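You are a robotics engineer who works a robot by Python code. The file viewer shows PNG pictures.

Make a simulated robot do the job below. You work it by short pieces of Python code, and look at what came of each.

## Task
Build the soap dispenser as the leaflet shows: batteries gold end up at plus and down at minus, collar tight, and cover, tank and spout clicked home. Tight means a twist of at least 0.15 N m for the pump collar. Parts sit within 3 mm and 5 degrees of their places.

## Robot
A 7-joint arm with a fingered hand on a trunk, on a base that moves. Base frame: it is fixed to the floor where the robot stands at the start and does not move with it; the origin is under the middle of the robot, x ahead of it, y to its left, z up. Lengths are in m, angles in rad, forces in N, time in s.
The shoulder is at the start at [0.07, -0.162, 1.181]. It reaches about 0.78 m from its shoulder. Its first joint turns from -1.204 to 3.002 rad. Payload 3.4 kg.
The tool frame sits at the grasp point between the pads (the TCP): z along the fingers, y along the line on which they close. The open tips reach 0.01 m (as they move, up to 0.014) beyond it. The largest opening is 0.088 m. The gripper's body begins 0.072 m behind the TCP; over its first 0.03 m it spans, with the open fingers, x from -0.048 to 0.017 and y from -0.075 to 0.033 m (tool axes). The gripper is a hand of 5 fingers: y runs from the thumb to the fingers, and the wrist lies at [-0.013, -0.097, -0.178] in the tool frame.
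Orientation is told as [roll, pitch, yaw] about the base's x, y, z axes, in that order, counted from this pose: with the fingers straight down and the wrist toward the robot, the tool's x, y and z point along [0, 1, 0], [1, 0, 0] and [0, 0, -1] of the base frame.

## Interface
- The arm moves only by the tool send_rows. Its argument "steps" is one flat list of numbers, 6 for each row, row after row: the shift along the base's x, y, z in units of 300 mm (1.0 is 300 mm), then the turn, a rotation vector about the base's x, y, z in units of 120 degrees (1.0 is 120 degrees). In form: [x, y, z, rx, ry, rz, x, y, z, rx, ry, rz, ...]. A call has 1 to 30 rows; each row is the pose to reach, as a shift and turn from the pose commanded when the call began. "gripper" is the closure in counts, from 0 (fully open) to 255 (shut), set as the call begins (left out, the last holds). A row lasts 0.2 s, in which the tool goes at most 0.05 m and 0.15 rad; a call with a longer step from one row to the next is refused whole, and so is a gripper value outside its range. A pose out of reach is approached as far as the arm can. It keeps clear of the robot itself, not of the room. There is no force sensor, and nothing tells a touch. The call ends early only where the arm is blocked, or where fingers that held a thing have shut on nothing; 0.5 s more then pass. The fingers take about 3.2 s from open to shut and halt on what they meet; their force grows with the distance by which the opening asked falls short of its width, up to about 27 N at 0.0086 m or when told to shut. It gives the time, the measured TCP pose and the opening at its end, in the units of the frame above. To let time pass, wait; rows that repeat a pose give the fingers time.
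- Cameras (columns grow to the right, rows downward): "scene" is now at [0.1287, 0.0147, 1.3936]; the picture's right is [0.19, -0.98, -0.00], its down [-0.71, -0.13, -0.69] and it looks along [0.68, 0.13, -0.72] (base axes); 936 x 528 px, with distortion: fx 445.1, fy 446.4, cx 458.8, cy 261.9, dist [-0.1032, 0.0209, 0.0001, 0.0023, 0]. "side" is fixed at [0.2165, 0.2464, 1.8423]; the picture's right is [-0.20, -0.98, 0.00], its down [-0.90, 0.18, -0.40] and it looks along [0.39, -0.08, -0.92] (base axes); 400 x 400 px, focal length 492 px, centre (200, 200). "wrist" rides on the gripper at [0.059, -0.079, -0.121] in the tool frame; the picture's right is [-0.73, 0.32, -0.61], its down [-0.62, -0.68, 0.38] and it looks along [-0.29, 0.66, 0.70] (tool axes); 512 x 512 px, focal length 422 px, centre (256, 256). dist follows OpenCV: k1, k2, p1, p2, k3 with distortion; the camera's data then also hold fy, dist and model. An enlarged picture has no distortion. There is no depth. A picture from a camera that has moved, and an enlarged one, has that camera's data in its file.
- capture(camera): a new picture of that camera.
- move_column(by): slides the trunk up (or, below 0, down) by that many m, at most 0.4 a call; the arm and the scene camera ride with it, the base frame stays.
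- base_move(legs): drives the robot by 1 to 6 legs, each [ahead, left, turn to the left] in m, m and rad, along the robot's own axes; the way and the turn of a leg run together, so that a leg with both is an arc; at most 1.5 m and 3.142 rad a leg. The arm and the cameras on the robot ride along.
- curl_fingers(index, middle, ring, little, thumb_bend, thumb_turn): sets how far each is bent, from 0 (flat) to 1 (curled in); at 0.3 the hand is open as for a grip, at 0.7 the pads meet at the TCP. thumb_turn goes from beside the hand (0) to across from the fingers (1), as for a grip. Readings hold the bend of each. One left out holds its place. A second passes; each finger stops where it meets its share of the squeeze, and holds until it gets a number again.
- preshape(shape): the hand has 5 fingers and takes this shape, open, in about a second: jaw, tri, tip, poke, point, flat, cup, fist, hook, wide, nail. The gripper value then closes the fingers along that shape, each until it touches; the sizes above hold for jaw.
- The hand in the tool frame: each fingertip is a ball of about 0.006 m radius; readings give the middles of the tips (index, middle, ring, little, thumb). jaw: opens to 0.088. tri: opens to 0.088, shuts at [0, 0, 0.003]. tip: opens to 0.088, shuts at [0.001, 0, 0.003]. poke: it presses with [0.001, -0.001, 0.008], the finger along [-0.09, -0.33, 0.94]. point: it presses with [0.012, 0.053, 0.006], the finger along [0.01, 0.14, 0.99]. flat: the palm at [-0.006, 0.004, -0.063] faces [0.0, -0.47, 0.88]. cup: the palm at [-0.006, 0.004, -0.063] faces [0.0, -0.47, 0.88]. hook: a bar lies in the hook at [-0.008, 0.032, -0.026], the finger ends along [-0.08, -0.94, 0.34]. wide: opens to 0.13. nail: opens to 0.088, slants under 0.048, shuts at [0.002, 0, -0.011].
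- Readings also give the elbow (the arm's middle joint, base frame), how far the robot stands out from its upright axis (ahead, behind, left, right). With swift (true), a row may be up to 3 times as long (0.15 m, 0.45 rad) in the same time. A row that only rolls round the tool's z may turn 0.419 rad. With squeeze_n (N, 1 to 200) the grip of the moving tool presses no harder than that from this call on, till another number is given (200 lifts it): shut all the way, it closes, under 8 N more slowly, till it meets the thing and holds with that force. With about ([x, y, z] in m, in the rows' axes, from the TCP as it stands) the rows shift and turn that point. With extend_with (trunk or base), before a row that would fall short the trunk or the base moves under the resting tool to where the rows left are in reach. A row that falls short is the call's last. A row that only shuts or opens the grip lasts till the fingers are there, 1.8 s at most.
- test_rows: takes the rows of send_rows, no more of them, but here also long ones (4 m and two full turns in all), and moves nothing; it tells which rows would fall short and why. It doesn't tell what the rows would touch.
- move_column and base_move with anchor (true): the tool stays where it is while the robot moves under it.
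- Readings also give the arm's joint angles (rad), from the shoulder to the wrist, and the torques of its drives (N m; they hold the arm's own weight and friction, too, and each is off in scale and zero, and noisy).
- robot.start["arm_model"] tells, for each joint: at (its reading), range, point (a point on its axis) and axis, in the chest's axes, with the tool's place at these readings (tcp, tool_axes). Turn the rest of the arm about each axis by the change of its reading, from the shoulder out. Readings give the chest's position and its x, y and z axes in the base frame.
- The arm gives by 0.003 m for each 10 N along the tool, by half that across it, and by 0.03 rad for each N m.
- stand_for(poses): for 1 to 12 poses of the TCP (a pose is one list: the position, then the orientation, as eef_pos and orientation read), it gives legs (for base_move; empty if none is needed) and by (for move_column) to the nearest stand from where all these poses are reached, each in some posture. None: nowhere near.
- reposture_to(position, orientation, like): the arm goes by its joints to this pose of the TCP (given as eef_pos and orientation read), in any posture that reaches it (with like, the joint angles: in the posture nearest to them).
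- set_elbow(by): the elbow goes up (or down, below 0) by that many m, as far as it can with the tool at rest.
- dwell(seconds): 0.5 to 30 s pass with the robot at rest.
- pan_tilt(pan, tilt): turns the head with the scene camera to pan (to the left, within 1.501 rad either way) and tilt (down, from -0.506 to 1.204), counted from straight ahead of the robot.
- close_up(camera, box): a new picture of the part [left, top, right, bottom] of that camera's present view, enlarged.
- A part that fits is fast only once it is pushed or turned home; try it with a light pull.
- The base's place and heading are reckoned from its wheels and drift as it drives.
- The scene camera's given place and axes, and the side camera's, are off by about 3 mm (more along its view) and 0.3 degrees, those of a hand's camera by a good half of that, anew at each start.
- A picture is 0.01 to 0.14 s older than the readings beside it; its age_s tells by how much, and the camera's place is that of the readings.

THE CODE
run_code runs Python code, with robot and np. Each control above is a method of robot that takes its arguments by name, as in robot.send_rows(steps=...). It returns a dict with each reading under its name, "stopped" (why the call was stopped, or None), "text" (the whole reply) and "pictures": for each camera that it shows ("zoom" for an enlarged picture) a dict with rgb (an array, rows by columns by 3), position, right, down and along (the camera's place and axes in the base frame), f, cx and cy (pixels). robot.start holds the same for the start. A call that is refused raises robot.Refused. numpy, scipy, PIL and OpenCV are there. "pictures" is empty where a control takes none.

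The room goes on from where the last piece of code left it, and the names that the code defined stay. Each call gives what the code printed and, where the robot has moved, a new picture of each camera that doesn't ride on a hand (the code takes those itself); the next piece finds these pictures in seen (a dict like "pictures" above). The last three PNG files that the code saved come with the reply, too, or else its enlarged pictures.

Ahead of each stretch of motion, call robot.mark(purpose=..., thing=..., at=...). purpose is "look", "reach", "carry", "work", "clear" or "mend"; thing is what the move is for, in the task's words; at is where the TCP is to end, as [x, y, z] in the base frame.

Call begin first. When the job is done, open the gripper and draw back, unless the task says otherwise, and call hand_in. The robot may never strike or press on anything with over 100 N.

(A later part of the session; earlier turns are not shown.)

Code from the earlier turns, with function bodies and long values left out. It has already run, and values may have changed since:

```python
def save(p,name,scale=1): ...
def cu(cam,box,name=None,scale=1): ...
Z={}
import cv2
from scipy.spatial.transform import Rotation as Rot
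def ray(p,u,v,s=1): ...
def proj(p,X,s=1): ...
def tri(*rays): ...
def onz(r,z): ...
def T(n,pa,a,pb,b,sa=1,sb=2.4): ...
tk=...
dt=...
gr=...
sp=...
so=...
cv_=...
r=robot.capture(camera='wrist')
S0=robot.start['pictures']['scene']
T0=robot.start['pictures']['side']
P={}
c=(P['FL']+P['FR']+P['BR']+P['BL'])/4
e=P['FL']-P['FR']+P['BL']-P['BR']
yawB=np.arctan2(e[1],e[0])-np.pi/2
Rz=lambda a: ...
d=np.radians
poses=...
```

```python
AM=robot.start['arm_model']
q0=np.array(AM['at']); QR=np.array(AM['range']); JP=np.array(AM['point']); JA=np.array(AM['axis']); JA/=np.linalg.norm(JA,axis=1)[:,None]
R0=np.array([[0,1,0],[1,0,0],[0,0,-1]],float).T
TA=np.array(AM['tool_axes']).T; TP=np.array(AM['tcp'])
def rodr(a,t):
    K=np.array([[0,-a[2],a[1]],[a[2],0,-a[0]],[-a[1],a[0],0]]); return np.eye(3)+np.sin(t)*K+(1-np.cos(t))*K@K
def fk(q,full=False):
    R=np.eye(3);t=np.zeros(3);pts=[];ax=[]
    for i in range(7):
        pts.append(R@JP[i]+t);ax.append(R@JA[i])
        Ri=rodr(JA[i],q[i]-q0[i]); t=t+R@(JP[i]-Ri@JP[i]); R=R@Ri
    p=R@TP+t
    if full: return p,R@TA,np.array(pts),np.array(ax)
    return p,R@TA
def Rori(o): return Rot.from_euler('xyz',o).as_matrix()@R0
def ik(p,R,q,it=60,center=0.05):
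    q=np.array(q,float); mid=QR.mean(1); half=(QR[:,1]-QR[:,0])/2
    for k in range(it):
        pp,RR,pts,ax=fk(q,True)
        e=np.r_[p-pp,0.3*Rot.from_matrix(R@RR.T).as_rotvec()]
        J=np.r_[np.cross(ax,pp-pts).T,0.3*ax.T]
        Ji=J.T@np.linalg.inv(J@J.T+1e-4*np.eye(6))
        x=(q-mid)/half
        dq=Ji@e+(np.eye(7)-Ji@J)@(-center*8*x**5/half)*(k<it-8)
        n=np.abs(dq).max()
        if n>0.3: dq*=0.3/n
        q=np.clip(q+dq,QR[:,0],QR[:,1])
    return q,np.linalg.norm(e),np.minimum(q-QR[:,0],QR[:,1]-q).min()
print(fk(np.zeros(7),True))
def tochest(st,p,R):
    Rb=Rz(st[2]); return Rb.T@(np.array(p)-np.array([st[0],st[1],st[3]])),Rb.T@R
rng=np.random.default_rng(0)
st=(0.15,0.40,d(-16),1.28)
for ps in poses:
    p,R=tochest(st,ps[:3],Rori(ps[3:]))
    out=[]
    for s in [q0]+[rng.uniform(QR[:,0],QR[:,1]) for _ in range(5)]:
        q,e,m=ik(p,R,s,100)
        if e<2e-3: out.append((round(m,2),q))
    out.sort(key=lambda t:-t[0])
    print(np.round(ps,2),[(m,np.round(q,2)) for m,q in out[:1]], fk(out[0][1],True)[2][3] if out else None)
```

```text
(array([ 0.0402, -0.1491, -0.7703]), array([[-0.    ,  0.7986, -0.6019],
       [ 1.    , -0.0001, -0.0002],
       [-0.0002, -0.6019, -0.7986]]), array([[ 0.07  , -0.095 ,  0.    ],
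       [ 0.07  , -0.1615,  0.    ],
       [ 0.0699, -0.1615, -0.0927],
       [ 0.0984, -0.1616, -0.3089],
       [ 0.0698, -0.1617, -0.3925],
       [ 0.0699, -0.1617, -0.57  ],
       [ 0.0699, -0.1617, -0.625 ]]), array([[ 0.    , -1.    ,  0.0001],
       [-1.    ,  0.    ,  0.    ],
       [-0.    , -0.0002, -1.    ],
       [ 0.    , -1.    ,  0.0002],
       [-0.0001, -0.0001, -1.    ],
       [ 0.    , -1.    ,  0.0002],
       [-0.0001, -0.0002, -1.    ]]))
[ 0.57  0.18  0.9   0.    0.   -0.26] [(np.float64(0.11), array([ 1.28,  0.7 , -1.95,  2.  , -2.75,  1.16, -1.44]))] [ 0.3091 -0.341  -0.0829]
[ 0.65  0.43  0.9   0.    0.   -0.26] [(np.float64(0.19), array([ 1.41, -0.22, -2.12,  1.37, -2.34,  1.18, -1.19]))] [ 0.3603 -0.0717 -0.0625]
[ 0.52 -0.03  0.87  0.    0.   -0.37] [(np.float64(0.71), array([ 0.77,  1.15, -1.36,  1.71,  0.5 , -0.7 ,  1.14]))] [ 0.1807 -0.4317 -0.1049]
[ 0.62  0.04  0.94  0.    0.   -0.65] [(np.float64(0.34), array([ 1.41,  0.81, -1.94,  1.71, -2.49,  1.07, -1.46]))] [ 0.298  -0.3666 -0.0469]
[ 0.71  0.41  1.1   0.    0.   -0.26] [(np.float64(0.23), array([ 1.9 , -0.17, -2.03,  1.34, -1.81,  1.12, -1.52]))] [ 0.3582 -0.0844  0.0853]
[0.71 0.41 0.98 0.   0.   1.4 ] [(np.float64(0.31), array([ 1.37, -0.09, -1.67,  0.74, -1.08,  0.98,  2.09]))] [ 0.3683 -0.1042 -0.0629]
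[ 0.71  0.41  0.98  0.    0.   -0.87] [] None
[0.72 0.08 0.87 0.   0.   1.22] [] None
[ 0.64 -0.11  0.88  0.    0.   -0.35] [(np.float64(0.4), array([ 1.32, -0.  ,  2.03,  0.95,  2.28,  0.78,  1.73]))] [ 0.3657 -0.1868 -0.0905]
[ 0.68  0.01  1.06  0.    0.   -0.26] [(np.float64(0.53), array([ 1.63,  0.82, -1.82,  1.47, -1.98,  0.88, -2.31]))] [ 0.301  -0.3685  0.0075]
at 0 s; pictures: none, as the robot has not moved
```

```python
p00,R00,pts0,_=fk(np.zeros(7),True)
SH=np.array([0.07,-0.1615,0]); E0=np.array([0.0284,0,-0.3089]); Wz=np.array([0,0,-0.57]); WT=R00.T@(pts0[5]-p00)
Ry=lambda a:Rot.from_rotvec([0,a,0]).as_matrix()
q4s=np.linspace(0.21,2.513,400); L4=np.array([np.linalg.norm(E0+Ry(-a)@(Wz-E0)) for a in q4s])
psis=np.linspace(-np.pi,np.pi,73)[:-1]
import warnings; warnings.filterwarnings('ignore')
def aik(p,R):
    W=p+R@WT-SH; L=np.linalg.norm(W)
    if L>L4[0] or L<L4[-1]: return None
    q4=np.interp(L,L4[::-1],q4s[::-1]); w=E0+Ry(-q4)@(Wz-E0)
    a=np.cross(w,W); A=Rot.from_rotvec(a/np.linalg.norm(a)*np.arccos(np.clip(w@W/L/np.linalg.norm(w),-1,1)))
    Rs=Rot.from_rotvec(psis[:,None]*W/L)*A
    e=-Rs.as_euler('YXZ')
    Rw=(Rs*Rot.from_rotvec([0,-q4,0])).inv()*Rot.from_matrix(R@R00.T)
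    f=Rw.as_euler('ZYZ')
    wrap=lambda x:(x+np.pi)%(2*np.pi)-np.pi
    Q=np.c_[e,np.full(len(e),q4),wrap(-f[:,0]+np.pi),f[:,1],wrap(-f[:,2]+np.pi)]
    m=np.minimum(Q-QR[:,0],QR[:,1]-Q); m[:,3]=min(q4-0.3,2.513-q4); m=m.min(1)
    m[(Q[:,2]>0)|(Q[:,4]>0.8)]=-9
    i=m.argmax(); return m[i],Q[i],SH+Rs[i].apply(E0),SH+W
need={'b1':[0.568,0.179,0.905,-15],'b4':[0.531,0.079,0.905,-15],'h1':[0.647,0.432,0.905,-15],'h1u':[0.647,0.432,0.97,-15],'cov':[0.523,-0.034,0.87,-21],'tank':[0.617,0.043,0.935,-37],'tk2':[0.71,0.41,1.0,-15],'pumpu':[0.71,0.41,1.09,10],'pump':[0.6845,0.0136,0.966,10],'drip':[0.659,0.141,0.87,-24],'dr2':[0.677,0.288,0.9,-15],'gr':[0.584,-0.07,0.866,-6],'sp':[0.638,-0.111,0.883,-20],'sp2':[0.69,0.35,1.04,-15],'col':[0.72,0.076,0.866,30],'c1':[0.71,0.41,0.985,60],'c2':[0.71,0.41,0.985,-20]}
def evalst(st,need=need):
    o={}
    for n,v in need.items():
        r_=aik(*tochest(st,v[:3],Rori([0,0,d(v[3])]))); o[n]=r_
    return o
nrm=np.array([np.cos(d(-16.2)),np.sin(d(-16.2))]); edge=nrm@np.array([0.4528,0.1981]); lat=np.array([-nrm[1],nrm[0]])
print(edge)
res=[]
for gap in [0.31,0.35,0.39]:
  for s in [0.3,0.35,0.4,0.45,0.5,0.55]:
    for h in [-30,-16,0,15]:
      for zc in [1.18,1.25,1.32,1.39]:
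        xy=nrm*(edge-gap)+lat*s; st=(xy[0],xy[1],d(h),zc); o=evalst(st)
        ms={n:(v[0] if v else -1) for n,v in o.items()}; w=min(ms,key=ms.get)
        res.append((round(float(ms[w]),2),w,gap,s,h,zc,np.round(xy,3)))
res.sort(key=lambda t:-t[0])
for zc in [1.18,1.25,1.32,1.39]:
    for x in [x for x in res if x[5]==zc][:6]: print(x)
```

```text
0.3795528427681485
(0.25, 'h1', 0.31, 0.55, -30, 1.18, array([0.22 , 0.509]))
(0.25, 'col', 0.35, 0.55, -16, 1.18, array([0.182, 0.52 ]))
(0.2, 'b1', 0.31, 0.55, -16, 1.18, array([0.22 , 0.509]))
(0.16, 'gr', 0.31, 0.5, -30, 1.18, array([0.206, 0.461]))
(0.15, 'b4', 0.35, 0.3, 0, 1.18, array([0.112, 0.28 ]))
(0.13, 'b4', 0.35, 0.35, 0, 1.18, array([0.126, 0.328]))
(0.18, 'b1', 0.31, 0.55, -16, 1.25, array([0.22 , 0.509]))
(0.17, 'pump', 0.35, 0.45, -16, 1.25, array([0.154, 0.424]))
(0.15, 'col', 0.31, 0.5, -30, 1.25, array([0.206, 0.461]))
(0.13, 'pump', 0.39, 0.4, 0, 1.25, array([0.102, 0.387]))
(0.12, 'pump', 0.39, 0.35, 0, 1.25, array([0.088, 0.339]))
(0.11, 'pump', 0.35, 0.4, 0, 1.25, array([0.14 , 0.376]))
(-0.02, 'b1', 0.35, 0.5, 0, 1.32, array([0.168, 0.472]))
(-0.03, 'b1', 0.35, 0.4, 0, 1.32, array([0.14 , 0.376]))
(-0.04, 'b4', 0.39, 0.35, 15, 1.32, array([0.088, 0.339]))
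(-0.06, 'b1', 0.31, 0.45, -16, 1.32, array([0.192, 0.413]))
(-0.06, 'b1', 0.31, 0.5, -16, 1.32, array([0.206, 0.461]))
(-0.07, 'b4', 0.31, 0.4, -16, 1.32, array([0.178, 0.365]))
(-0.17, 'b1', 0.31, 0.4, 0, 1.39, array([0.178, 0.365]))
(-0.22, 'cov', 0.31, 0.3, 0, 1.39, array([0.15 , 0.269]))
(-0.23, 'b4', 0.35, 0.35, 15, 1.39, array([0.126, 0.328]))
(-0.25, 'b1', 0.35, 0.4, 15, 1.39, array([0.14 , 0.376]))
(-0.27, 'b4', 0.35, 0.3, 15, 1.39, array([0.112, 0.28 ]))
(-0.28, 'b4', 0.31, 0.35, 0, 1.39, array([0.164, 0.317]))
at 0 s; pictures: none, as the robot has not moved
```

```python
def segd(a,b,c,e):
    t=np.linspace(0,1,30)[:,None]; A=a+(b-a)*t; B=c+(e-c)*t
    return np.linalg.norm(A[:,None]-B[None],axis=2).min()
res=[]
for gap in [0.31,0.33,0.35]:
  for s in [0.5,0.55,0.6,0.65]:
    for h in [-40,-30,-23,-16,-8]:
      for zc in [1.12,1.18,1.22]:
        xy=nrm*(edge-gap)+lat*s; st=(xy[0],xy[1],d(h),zc); o=evalst(st)
        ms={n:(v[0] if v else -1) for n,v in o.items()}; w=min(ms,key=ms.get)
        cl=0
        if o['h1u']:
            tgt,_=tochest(st,[0.64,0.41,0.895],np.eye(3)); oo=aik(*tochest(st,[0.64,0.41,0.94],Rori([0,0,d(-15)])))
            cl=segd(np.array([0.125,0,1.385]),tgt,oo[2],oo[3])
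        res.append((round(float(ms[w]),2),w,gap,s,h,zc,np.round(xy,3),round(float(cl),3)))
res.sort(key=lambda t:-t[0])
for x in res[:20]: print(x)
st=(0.20,0.515,d(-23),1.18)
for n,v in evalst(st).items(): print(n,v and (round(v[0],2),v[1],v[2]))
for zc in [1.18,1.28,1.38]:
  st=(0.20,0.515,d(-23),zc)
  print(zc,[(y,(lambda v:v and round(float(v[0]),2))(aik(*tochest(st,[0.71,0.41,0.985],Rori([0,0,d(y)]))))) for y in range(-90,150,15)])
```

```text
(0.29, 'col', 0.33, 0.55, -23, 1.18, array([0.201, 0.514]), 0.053)
(0.28, 'sp', 0.33, 0.55, -16, 1.18, array([0.201, 0.514]), 0.054)
(0.27, 'b1', 0.31, 0.55, -23, 1.22, array([0.22 , 0.509]), 0.057)
(0.27, 'h1', 0.33, 0.55, -16, 1.22, array([0.201, 0.514]), 0.055)
(0.26, 'sp', 0.31, 0.55, -23, 1.18, array([0.22 , 0.509]), 0.056)
(0.25, 'h1', 0.31, 0.55, -30, 1.18, array([0.22 , 0.509]), 0.055)
(0.25, 'col', 0.35, 0.55, -16, 1.18, array([0.182, 0.52 ]), 0.051)
(0.23, 'sp', 0.33, 0.5, -23, 1.22, array([0.187, 0.466]), 0.053)
(0.23, 'sp', 0.35, 0.55, -16, 1.12, array([0.182, 0.52 ]), 0.05)
(0.22, 'h1', 0.31, 0.55, -16, 1.22, array([0.22 , 0.509]), 0.057)
(0.21, 'gr', 0.35, 0.5, -23, 1.18, array([0.168, 0.472]), 0.049)
(0.21, 'sp', 0.35, 0.5, -16, 1.22, array([0.168, 0.472]), 0.051)
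(0.2, 'sp', 0.31, 0.55, -30, 1.12, array([0.22 , 0.509]), 0.054)
(0.2, 'b1', 0.31, 0.55, -16, 1.18, array([0.22 , 0.509]), 0.056)
(0.2, 'sp', 0.33, 0.55, -23, 1.12, array([0.201, 0.514]), 0.052)
(0.17, 'h1', 0.33, 0.5, -30, 1.18, array([0.187, 0.466]), 0.052)
(0.16, 'gr', 0.31, 0.5, -30, 1.18, array([0.206, 0.461]), 0.054)
(0.16, 'sp', 0.31, 0.5, -23, 1.22, array([0.206, 0.461]), 0.055)
(0.16, 'sp', 0.33, 0.55, -16, 1.12, array([0.201, 0.514]), 0.053)
(0.15, 'h1', 0.31, 0.5, -30, 1.22, array([0.206, 0.461]), 0.055)
b1 (np.float64(0.36), array([ 1.6741,  0.9824, -2.0829,  2.1567, -2.4615,  0.9598, -1.739 ]), array([ 0.2624, -0.4047,  0.006 ]))
b4 (np.float64(0.49), array([ 1.4788,  1.2854, -1.8207,  2.022 , -2.2608,  0.8001, -2.2433]), array([ 0.1822, -0.4502, -0.0174]))
h1 (np.float64(0.32), array([ 1.8748, -0.0465, -2.2414,  1.9116, -2.2204,  1.0586, -1.0127]), array([ 0.3687, -0.1249,  0.0752]))
h1u (np.float64(0.39), array([ 2.0582, -0.0131, -2.1754,  1.9639, -2.0349,  1.0234, -1.1014]), array([ 0.3502, -0.1341,  0.1302]))
cov (np.float64(0.45), array([ 1.5259,  1.2698, -1.9838,  1.6094, -1.9852,  0.5258, -2.5535]), array([ 0.1858, -0.4488, -0.0166]))
tank (np.float64(0.47), array([ 1.717 ,  0.9675, -2.0146,  1.7091, -2.1845,  0.945 , -1.8679]), array([ 0.2661, -0.4013,  0.0165]))
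tk2 (np.float64(0.43), array([ 2.0263,  0.0279, -2.1297,  1.7006, -1.8879,  0.9688, -1.436 ]), array([ 0.3545, -0.146 ,  0.1226]))
pumpu (np.float64(0.55), array([ 2.1428,  0.1863, -2.0123,  1.6673, -1.5688,  0.7995, -2.1549]), array([ 0.3358, -0.1935,  0.1567]))
pump (np.float64(0.45), array([ 1.7168,  0.7519, -2.0554,  0.9967, -0.9099,  0.737 ,  2.5508]), array([ 0.3121, -0.3541,  0.0222]))
drip (np.float64(0.5), array([ 1.5826,  0.7325, -2.0607,  1.6865, -2.3557,  0.8429, -1.7268]), array([ 0.3166, -0.3494, -0.0104]))
dr2 (np.float64(0.43), array([ 1.7199,  0.4168, -2.1393,  1.831 , -2.3274,  0.9611, -1.4829]), array([ 0.3612, -0.2647,  0.0283]))
gr (np.float64(0.39), array([ 1.5288,  0.9974, -2.074 ,  1.0801, -0.967 ,  0.4869,  2.6105]), array([ 0.2577, -0.4075, -0.0216]))
sp (np.float64(0.31), array([ 1.52  ,  0.717 , -2.2256,  0.6125, -0.6943,  0.5554,  2.6674]), array([ 0.3164, -0.3475, -0.0299]))
sp2 (np.float64(0.42), array([ 2.0981,  0.2497, -2.0947,  1.8303, -1.8583,  0.9916, -1.567 ]), array([ 0.3411, -0.214 ,  0.1414]))
col (np.float64(0.27), array([ 1.4943,  0.4268, -2.2809,  0.5723, -0.2525,  0.8251,  1.8419]), array([ 0.3578, -0.2698, -0.0406]))
c1 (np.float64(0.49), array([ 1.8418,  0.2019, -2.0693,  1.4106, -0.8243,  0.6207,  2.5138]), array([ 0.37  , -0.199 ,  0.0693]))
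c2 (np.float64(0.38), array([ 1.9813,  0.0032, -2.1252,  1.6821, -1.9156,  1.0354, -1.3455]), array([ 0.3593, -0.1383,  0.1096]))
1.18 [(-90, -0.06), (-75, 0.03), (-60, 0.12), (-45, 0.21), (-30, 0.31), (-15, 0.42), (0, 0.51), (15, 0.6), (30, 0.48), (45, 0.2), (60, 0.49), (75, 0.56), (90, 0.38), (105, 0.13), (120, -0.2), (135, None)]
1.28 [(-90, -0.06), (-75, 0.02), (-60, 0.11), (-45, 0.2), (-30, 0.29), (-15, 0.4), (0, 0.5), (15, 0.61), (30, 0.54), (45, 0.14), (60, 0.49), (75, 0.56), (90, 0.43), (105, 0.18), (120, None), (135, None)]
1.38 [(-90, -0.09), (-75, 0.01), (-60, 0.11), (-45, 0.2), (-30, 0.3), (-15, 0.39), (0, 0.37), (15, 0.43), (30, 0.51), (45, 0.31), (60, 0.57), (75, 0.48), (90, 0.23), (105, None), (120, None), (135, None)]
at 0 s; pictures: none, as the robot has not moved
```

```python
def aik(p,R,flip=True,allq=False):
    W=p+R@WT-SH; L=np.linalg.norm(W)
    if L>L4[0] or L<L4[-1]: return None
    q4=np.interp(L,L4[::-1],q4s[::-1]); w=E0+Ry(-q4)@(Wz-E0)
    a=np.cross(w,W); A=Rot.from_rotvec(a/np.linalg.norm(a)*np.arccos(np.clip(w@W/L/np.linalg.norm(w),-1,1)))
    Rs=Rot.from_rotvec(psis[:,None]*W/L)*A
    e=-Rs.as_euler('YXZ')
    Rw=(Rs*Rot.from_rotvec([0,-q4,0])).inv()*Rot.from_matrix(R@R00.T)
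    f=Rw.as_euler('ZYZ')
    wrap=lambda x:(x+np.pi)%(2*np.pi)-np.pi
    Q=np.c_[e,np.full(len(e),q4),-f] if flip else np.c_[e,np.full(len(e),q4),wrap(-f[:,0]+np.pi),f[:,1],wrap(-f[:,2]+np.pi)]
    m=np.minimum(Q-QR[:,0],QR[:,1]-Q); m[:,3]=min(q4-0.3,2.513-q4); m=m.min(1)
    m[(Q[:,2]>0)]=-9
    if allq: return m,Q,SH+Rs.apply(E0)
    i=m.argmax(); return m[i],Q[i],SH+Rs[i].apply(E0),SH+W
need['c1'][3]=80; need['c2'][3]=-30; need['col'][3]=30
res=[]
for gap in [0.32,0.35]:
  for s in [0.45,0.5,0.55,0.58]:
    for h in [-30,-23,-16,-8]:
      for zc in [1.12,1.18,1.22]:
        xy=nrm*(edge-gap)+lat*s; st=(xy[0],xy[1],d(h),zc); o=evalst(st)
        ms={n:(v[0] if v else -1) for n,v in o.items()}; w=min(ms,key=ms.get)
        tgt,_=tochest(st,[0.64,0.41,0.895],np.eye(3)); oo=aik(*tochest(st,[0.64,0.41,0.94],Rori([0,0,d(-15)])))
        cl=segd(np.array([0.125,0,0.205]),tgt,oo[2],oo[3])
        res.append((round(float(ms[w]),2),w,gap,s,h,zc,np.round(xy,3),round(float(cl),3)))
res.sort(key=lambda t:-t[0])
for x in res[:14]: print(x)
st=(0.205,0.495,d(-16),1.18)
for n,v in evalst(st).items(): print(n,v and (round(v[0],2),v[1],v[2]))
print([(y,(lambda v:v and round(float(v[0]),2))(aik(*tochest(st,[0.71,0.41,0.985],Rori([0,0,d(y)]))))) for y in range(-90,150,15)])
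def rayS(p,u,v):
    K=np.array([[p['f'],0,p['cx']],[0,p['fy'],p['cy']],[0,0,1]])
    x,y=cv2.undistortPoints(np.array([[[u,v]]],float),K,np.array(p['dist']))[0,0]
    dd=p['right']*x+p['down']*y+p['along']; return np.array(p['position']),dd/np.linalg.norm(dd)
for a,b in [((373,451),(152,318)),((437,480),(213,318)),((337,381),(125,290))]:
    X,e=tri(rayS(S0,*a),ray(T0,*b)); print(X,e[0],nrm@X[:2]-edge)
```

```text
(0.3, 'c2', 0.32, 0.55, -23, 1.18, array([0.211, 0.512]), 0.04)
(0.3, 'b1', 0.35, 0.55, -16, 1.12, array([0.182, 0.52 ]), 0.065)
(0.29, 'b1', 0.32, 0.58, -23, 1.12, array([0.219, 0.54 ]), 0.056)
(0.29, 'c2', 0.35, 0.5, -16, 1.18, array([0.168, 0.472]), 0.052)
(0.29, 'h1', 0.35, 0.5, -16, 1.22, array([0.168, 0.472]), 0.043)
(0.27, 'h1', 0.32, 0.5, -16, 1.22, array([0.197, 0.464]), 0.034)
(0.27, 'c2', 0.35, 0.45, -8, 1.22, array([0.154, 0.424]), 0.048)
(0.27, 'b1', 0.35, 0.5, -16, 1.12, array([0.168, 0.472]), 0.066)
(0.26, 'b1', 0.32, 0.55, -23, 1.12, array([0.211, 0.512]), 0.054)
(0.25, 'c2', 0.32, 0.55, -30, 1.12, array([0.211, 0.512]), 0.056)
(0.25, 'col', 0.32, 0.55, -23, 1.22, array([0.211, 0.512]), 0.032)
(0.25, 'h1', 0.32, 0.55, -16, 1.22, array([0.211, 0.512]), 0.032)
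(0.25, 'h1', 0.35, 0.5, -8, 1.22, array([0.168, 0.472]), 0.042)
(0.25, 'col', 0.35, 0.55, -16, 1.18, array([0.182, 0.52 ]), 0.051)
b1 (np.float64(0.23), array([ 1.7778,  1.1069, -2.2339,  2.284 ,  0.5981, -1.0091,  1.5336]), array([ 0.2284, -0.4277,  0.0154]))
b4 (np.float64(0.36), array([ 1.763 ,  1.4569, -2.1588,  2.1541,  0.7838, -0.7985,  1.0286]), array([ 0.1305, -0.4657, -0.0043]))
h1 (np.float64(0.28), array([ 1.9047,  0.0067, -2.2853,  1.9957,  0.9205, -1.1036,  2.251 ]), array([ 0.3681, -0.1421,  0.0837]))
h1u (np.float64(0.34), array([ 2.0946,  0.0404, -2.2223,  2.049 ,  1.1068, -1.0591,  2.1587]), array([ 0.3467, -0.1514,  0.1399]))
cov (np.float64(0.76), array([ 0.7545,  1.4809, -1.1585,  1.7569,  1.03  , -0.6157,  0.6327]), array([ 0.115 , -0.4668, -0.0313]))
tank (np.float64(0.39), array([ 1.7435,  1.1618, -2.0314,  1.8665,  0.8854, -1.0198,  1.3459]), array([ 0.2162, -0.4348,  0.0127]))
tk2 (np.float64(0.37), array([ 2.0789,  0.1045, -2.1933,  1.8088,  1.2387, -0.9896,  1.8337]), array([ 0.3486, -0.1708,  0.1362]))
pumpu (np.float64(0.54), array([ 2.1541,  0.3058, -2.0115,  1.7864,  1.4786, -0.8737,  1.125 ]), array([ 0.329 , -0.23  ,  0.1564]))
pump (np.float64(0.64), array([ 1.6411,  1.0239, -1.825 ,  1.2492,  1.8749, -0.7777, -0.3427]), array([ 0.2542, -0.411 ,  0.0058]))
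drip (np.float64(0.48), array([ 1.5697,  0.9056, -2.0465,  1.8371,  0.7016, -0.9312,  1.5001]), array([ 0.2805, -0.389 , -0.0132]))
dr2 (np.float64(0.35), array([ 1.7728,  0.5158, -2.217 ,  1.9573,  0.7649, -1.0141,  1.8021]), array([ 0.3476, -0.2941,  0.0394]))
gr (np.float64(0.87), array([ 1.2956,  1.2633, -1.6965,  1.2957,  1.7629, -0.5399, -0.2569]), array([ 0.1849, -0.4474, -0.0361]))
sp (np.float64(0.68), array([ 1.3892,  1.059 , -1.7562,  0.9753,  1.7219, -0.5913, -0.0448]), array([ 0.2418, -0.4172, -0.0369]))
sp2 (np.float64(0.4), array([ 2.1648,  0.3336, -2.1692,  1.9464,  1.2637, -1.0152,  1.7009]), array([ 0.3272, -0.2405,  0.1544]))
col (np.float64(0.66), array([ 1.3887,  0.7747, -1.7778,  0.9649,  2.1924, -0.7449, -0.9253]), array([ 0.3052, -0.3577, -0.0492]))
c1 (np.float64(0.53), array([ 1.7211,  0.3319, -1.8849,  1.3708,  2.2809, -0.8821, -0.9192]), array([ 0.3688, -0.2366,  0.0364]))
c2 (np.float64(0.3), array([ 2.0571,  0.006 , -2.217 ,  1.7406,  1.3206, -1.1119,  2.0481]), array([ 0.3512, -0.1407,  0.1293]))
[(-90, 0.01), (-75, 0.08), (-60, 0.17), (-45, 0.27), (-30, 0.3), (-15, 0.36), (0, 0.45), (15, 0.55), (30, 0.63), (45, 0.67), (60, 0.67), (75, 0.59), (90, 0.4), (105, 0.22), (120, 0.02), (135, -0.21)]
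[0.5466 0.3491 0.1035] 0.0021609036300959854 0.04792325909194112
[0.4959 0.1443 0.1376] 0.0007676639554495654 0.0564094756174387
[0.5719 0.3905 0.4589] 0.0017136530515895968 0.06073092919973877
at 0 s; pictures: none, as the robot has not moved
```

```python
ST=(0.185,0.515,d(-16),1.12)
pA,RA=tochest(ST,[0.52,0.12,1.02],Rori([0,0,d(-15)]))
m,Q,EL=aik(pA,RA,allq=True)
for i in np.where(m>0.05)[0]: print(round(m[i],2),Q[i],EL[i])
qA=Q[m.argmax()]
print(pA)
for t in np.linspace(0,1,11):
    p,R,pts,_=fk(q0+(qA-q0)*t,True); print(round(t,1),p+[0,0,1.18],pts[3]+[0,0,1.18],pts[5]+[0,0,1.18])
```

```text
0.22 [ 2.5605  1.3918 -2.3461  2.2127  1.3561 -1.1796  0.8238] [ 0.1278 -0.4619  0.0517]
0.15 [ 2.175   1.4307 -1.9158  2.2127  1.3349 -1.2602  0.8041] [ 0.1327 -0.4636  0.0316]
0.07 [ 1.6473  1.4351 -1.3434  2.2127  1.3126 -1.3403  0.7832] [ 0.1385 -0.4638  0.0117]
[ 0.4309 -0.2874 -0.1   ]
0.0 [0.1994 0.1873 1.1337] [ 0.204  -0.0364  1.4303] [0.1025 0.1747 1.3115]
0.1 [0.1905 0.1857 1.1474] [ 0.2166 -0.0865  1.443 ] [0.1498 0.1467 1.3423]
0.2 [0.1919 0.197  1.1848] [ 0.225  -0.139   1.4478] [0.1946 0.1092 1.3676]
0.3 [0.2192 0.2066 1.243 ] [ 0.2289 -0.1924  1.4447] [0.2354 0.0635 1.3859]
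0.4 [0.278  0.1944 1.3089] [ 0.228  -0.2451  1.4336] [0.271  0.0112 1.3957]
0.5 [0.36   0.1453 1.3614] [ 0.2222 -0.2955  1.4148] [ 0.3003 -0.0454  1.396 ]
0.6 [0.445  0.0577 1.3791] [ 0.2116 -0.342   1.3889] [ 0.3224 -0.1038  1.3863]
0.7 [ 0.5082 -0.0541  1.3495] [ 0.1965 -0.3831  1.3565] [ 0.3368 -0.1613  1.3668]
0.8 [ 0.5297 -0.1644  1.2758] [ 0.1771 -0.4175  1.3188] [ 0.3434 -0.2151  1.338 ]
0.9 [ 0.5018 -0.2472  1.1766] [ 0.154  -0.4441  1.2768] [ 0.3424 -0.2627  1.3011]
1.0 [ 0.4311 -0.2875  1.0801] [ 0.1279 -0.4619  1.2318] [ 0.3344 -0.3018  1.2579]
at 0 s; pictures: none, as the robot has not moved
```

```python
pA,RA=tochest(ST,[0.543,0.115,1.02],Rori([0,0,d(-15)]))
m,Q,EL=aik(pA,RA,allq=True); qA=Q[m.argmax()]; print(m.max(),qA)
robot.mark(purpose='reach',thing='battery',at=[float(pA[0]),float(pA[1]),float(pA[2]+1.18)])
try:
    r=robot.reposture_to(position=[float(pA[0]),float(pA[1]),float(pA[2]+1.18)],orientation=[0,0,float(d(1))],like=[float(x) for x in qA])
    print(r['text'])
except robot.Refused as e: print('refused',e)
```

```text
0.2375039630031872 [ 2.3008  1.3452 -2.1007  2.1291  1.3462 -1.1762  0.8076]
time: 4.7
eef_pos: [0.4536, -0.2873, 1.0809]
orientation: [-0.002, 0.0, 0.016]
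gripper_width: 0.088
shape: jaw
bend: [0.3, 0.3, 0.3, 0.3, 0.3, 0.97]
fingertips: [[0.0052, 0.0492, 0.0013], [-0.0086, 0.0494, 0.0025], [-0.023, 0.0502, 0.0004], [-0.036, 0.0481, -0.0153], [-0.0005, -0.0496, 0.0004]]
joint angles: [2.26, 1.346, -2.051, 2.136, 1.337, -1.194, 0.817]
joint torques: [10.3, -4.76, 3.5, -0.09, -0.35, 0.32, -0.03]
elbow: [0.1506, -0.4557, 1.2293]
trunk travel left (down, up): [-0.667, 0.273]
robot x, y, heading: [-0.0, -0.0001, -0.0]
stands out: [0.518, 0.261, 0.261, 0.528]
chest position: [0.0001, -0.0026, 1.1807]
chest axes: [[1.0, 0.0, -0.0003], [0.0, 1.0, 0.0022], [0.0003, -0.0022, 1.0]]
head pan, tilt: [0.187, 0.81]
at 5 s; pictures: scene, side
```

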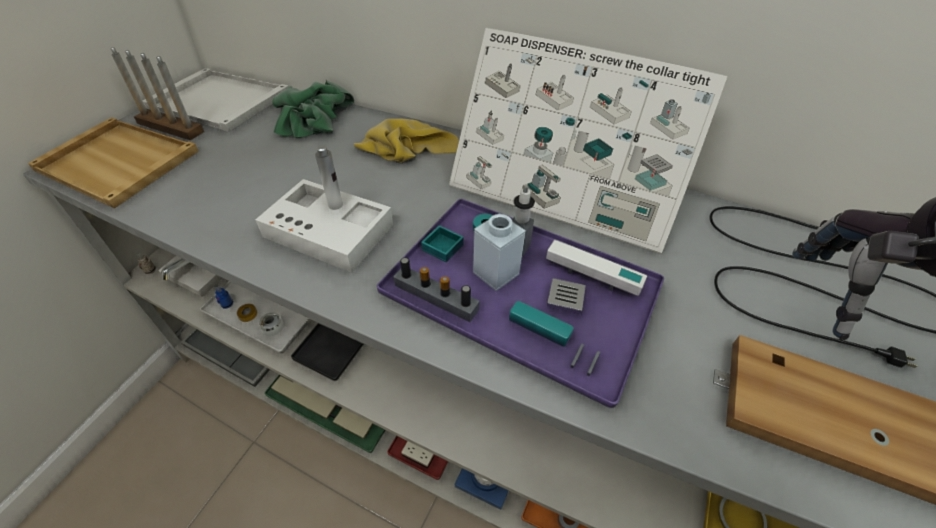

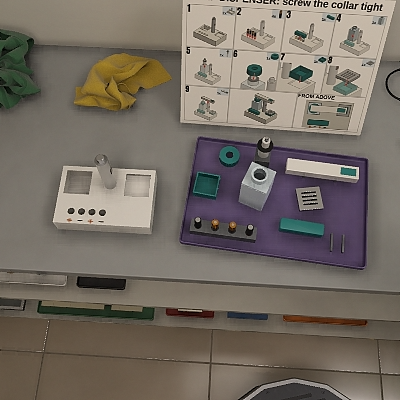

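```python
S1=seen['scene']
for uv in [(0,527),(175,362),(100,527),(300,527)]: print(uv,onz(rayS(S1,*uv),0))
Z['s_base2']=cu('scene',[250,140,400,275],'a.png',1.5)
Z['s_col']=cu('scene',[290,135,370,215],'b.png',1.5)
Z['s_pump']=cu('scene',[480,178,570,262],'c.png',1.5)
```

```text
(0, 527) [0.1006 1.4199 0.    ]
(175, 362) [0.7354 1.2066 0.    ]
(100, 527) [0.1785 1.1072 0.    ]
(300, 527) [0.3255 0.5152 0.    ]
at 5 s; pictures: a.png, b.png, c.png
```

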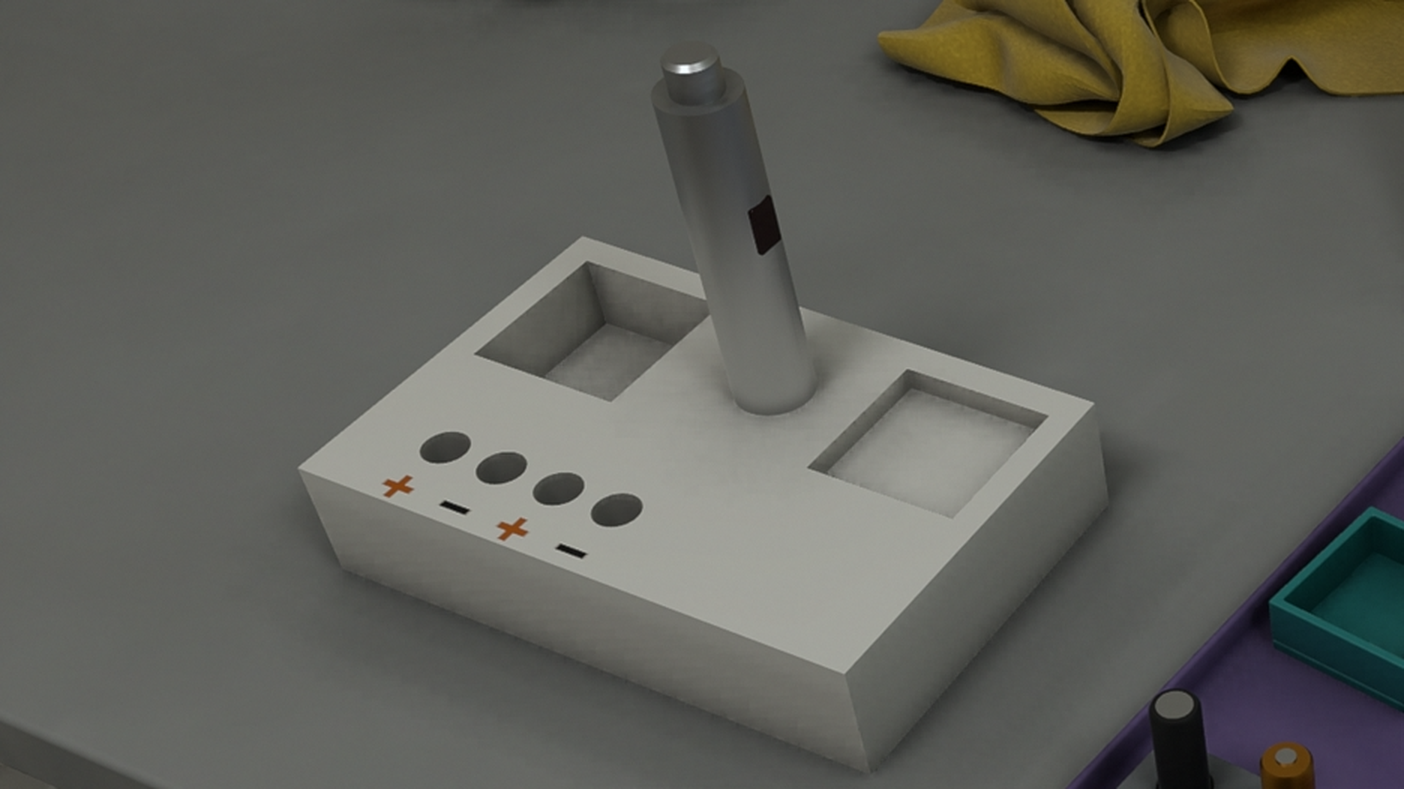

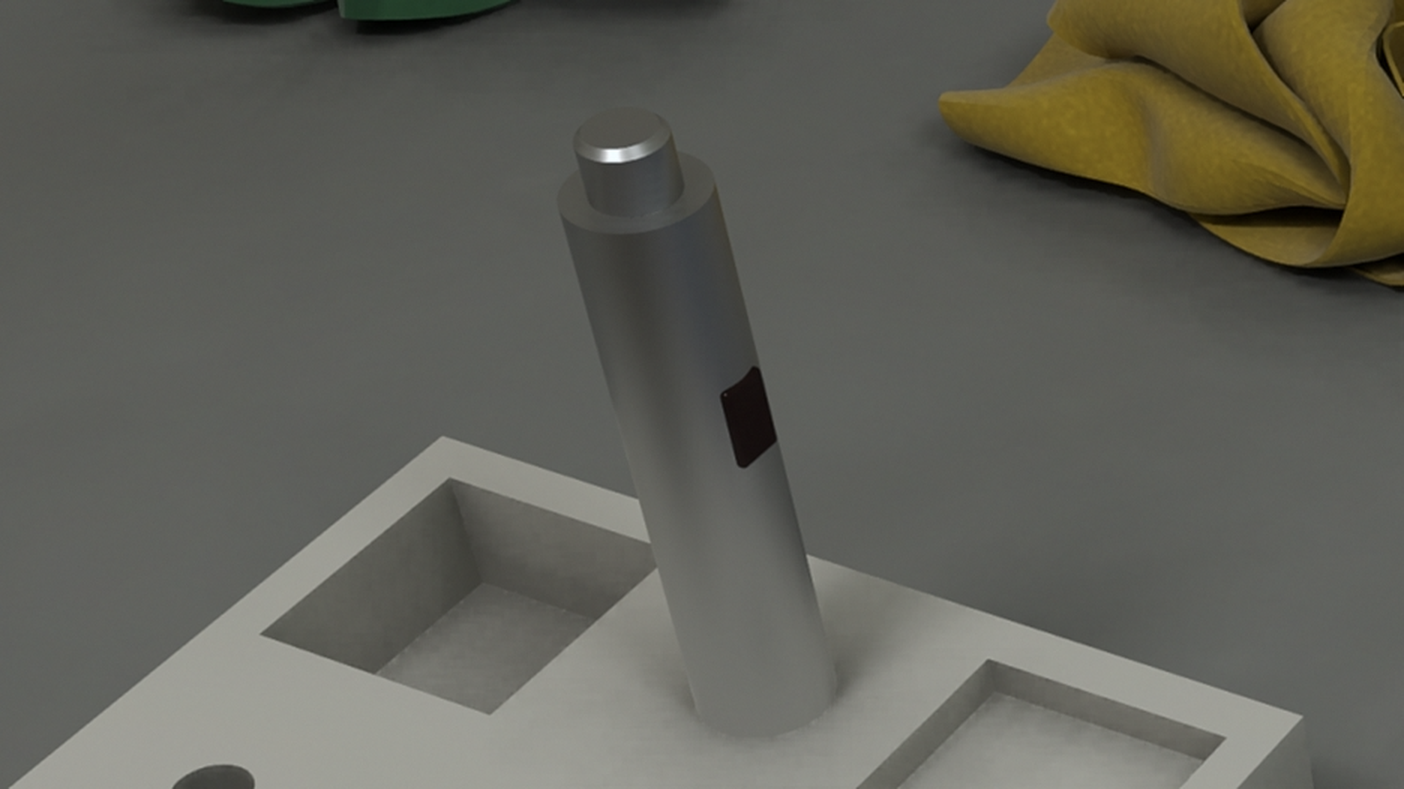

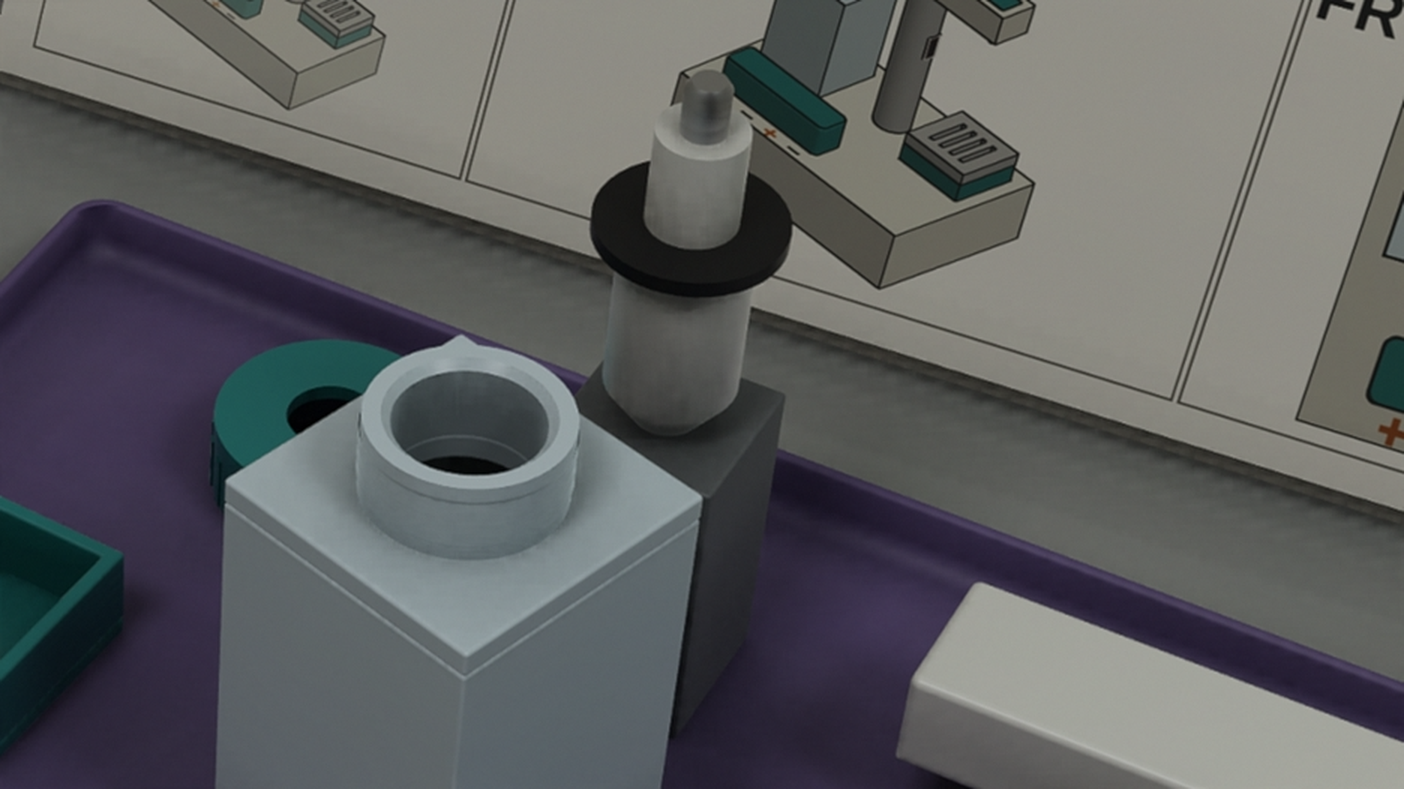

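```python
robot.mark(purpose='reach',thing='battery',at=[0.543,0.115,1.02])
r=robot.base_move(legs=[[0.1119,0.5374,float(d(-16))]]); print(r['stopped'],r['robot x, y, heading'],r['eef_pos'])
if r['stopped'] is None:
    r=robot.move_column(by=-0.06); print(r['stopped'])
    robot.mark(purpose='look',thing='parts tray and dispenser base',at=[0.543,0.115,1.02])
    r=robot.pan_tilt(pan=-0.33,tilt=0.72); print(r['text'])
```

```text
None [0.1816, 0.5259, -0.29] [0.5361, 0.1217, 1.0817]
None
time: 10.9
eef_pos: [0.5377, 0.1222, 1.0212]
orientation: [-0.002, 0.0, -0.272]
gripper_width: 0.088
shape: jaw
bend: [0.3, 0.3, 0.3, 0.3, 0.3, 0.97]
fingertips: [[0.0052, 0.0492, 0.0013], [-0.0086, 0.0494, 0.0025], [-0.023, 0.0502, 0.0004], [-0.036, 0.0481, -0.0153], [-0.0005, -0.0496, 0.0004]]
joint angles: [2.26, 1.342, -2.053, 2.135, 1.337, -1.192, 0.819]
joint torques: [9.74, -4.65, 3.68, -0.37, -0.38, 0.41, -0.11]
elbow: [0.1945, 0.0407, 1.1723]
trunk travel left (down, up): [-0.607, 0.333]
robot x, y, heading: [0.1816, 0.5259, -0.29]
stands out: [0.519, 0.261, 0.261, 0.528]
chest position: [0.1809, 0.5217, 1.1198]
chest axes: [[0.9587, -0.2843, -0.0003], [0.2843, 0.9587, 0.0022], [-0.0003, -0.0022, 1.0]]
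head pan, tilt: [-0.328, 0.719]
at 11 s; pictures: scene, side
```

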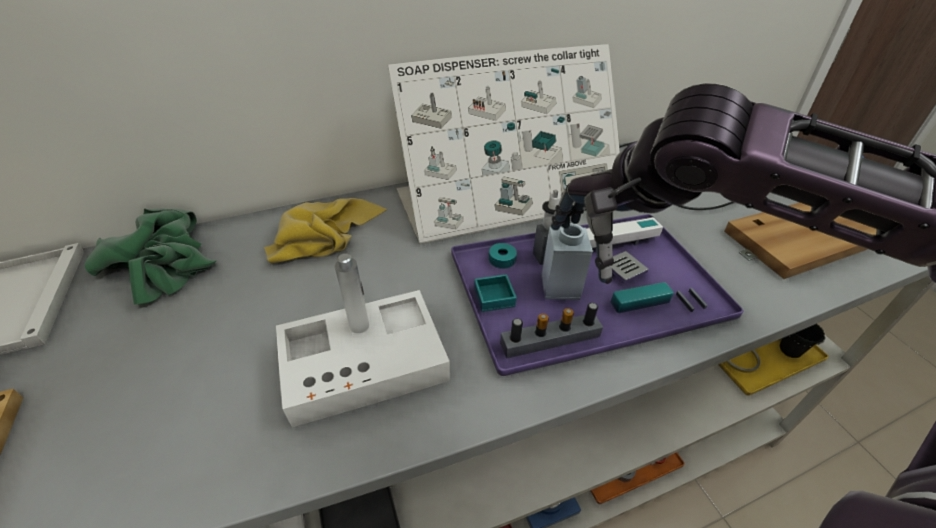

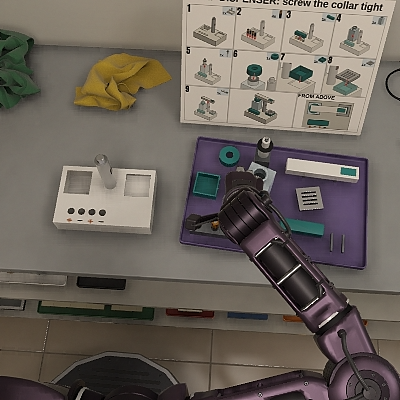

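```python
LAST=r
Z['n_base']=cu('scene',[265,245,460,430],'a.png',1.5)
Z['n_tray']=cu('scene',[460,225,660,365],'b.png',1.5)
Z['w1']=robot.capture(camera='wrist')['pictures']['wrist']; save(Z['w1'],'c.png',2)
for k in ['n_base','w1']: print({a:v for a,v in Z[k].items() if a!='rgb'})
```

```text
{'position': array([0.2981, 0.4588, 1.341 ]), 'right': array([-0.5785, -0.8157, -0.002 ]), 'down': array([-0.5375,  0.383 , -0.7512]), 'along': array([ 0.6135, -0.4335, -0.66  ]), 'f': 1224.5, 'cx': 743.3, 'cy': 47.3, 'age_s': 0.044}
{'position': array([0.4772, 0.1991, 1.1406]), 'right': array([ 0.1157, -0.7852,  0.6084]), 'down': array([-0.8242, -0.4177, -0.3822]), 'along': array([ 0.5542, -0.4572, -0.6955]), 'f': 421.7, 'cx': 256.0, 'cy': 256.0, 'age_s': 0.032}
at 11 s; pictures: a.png, b.png, c.png
```

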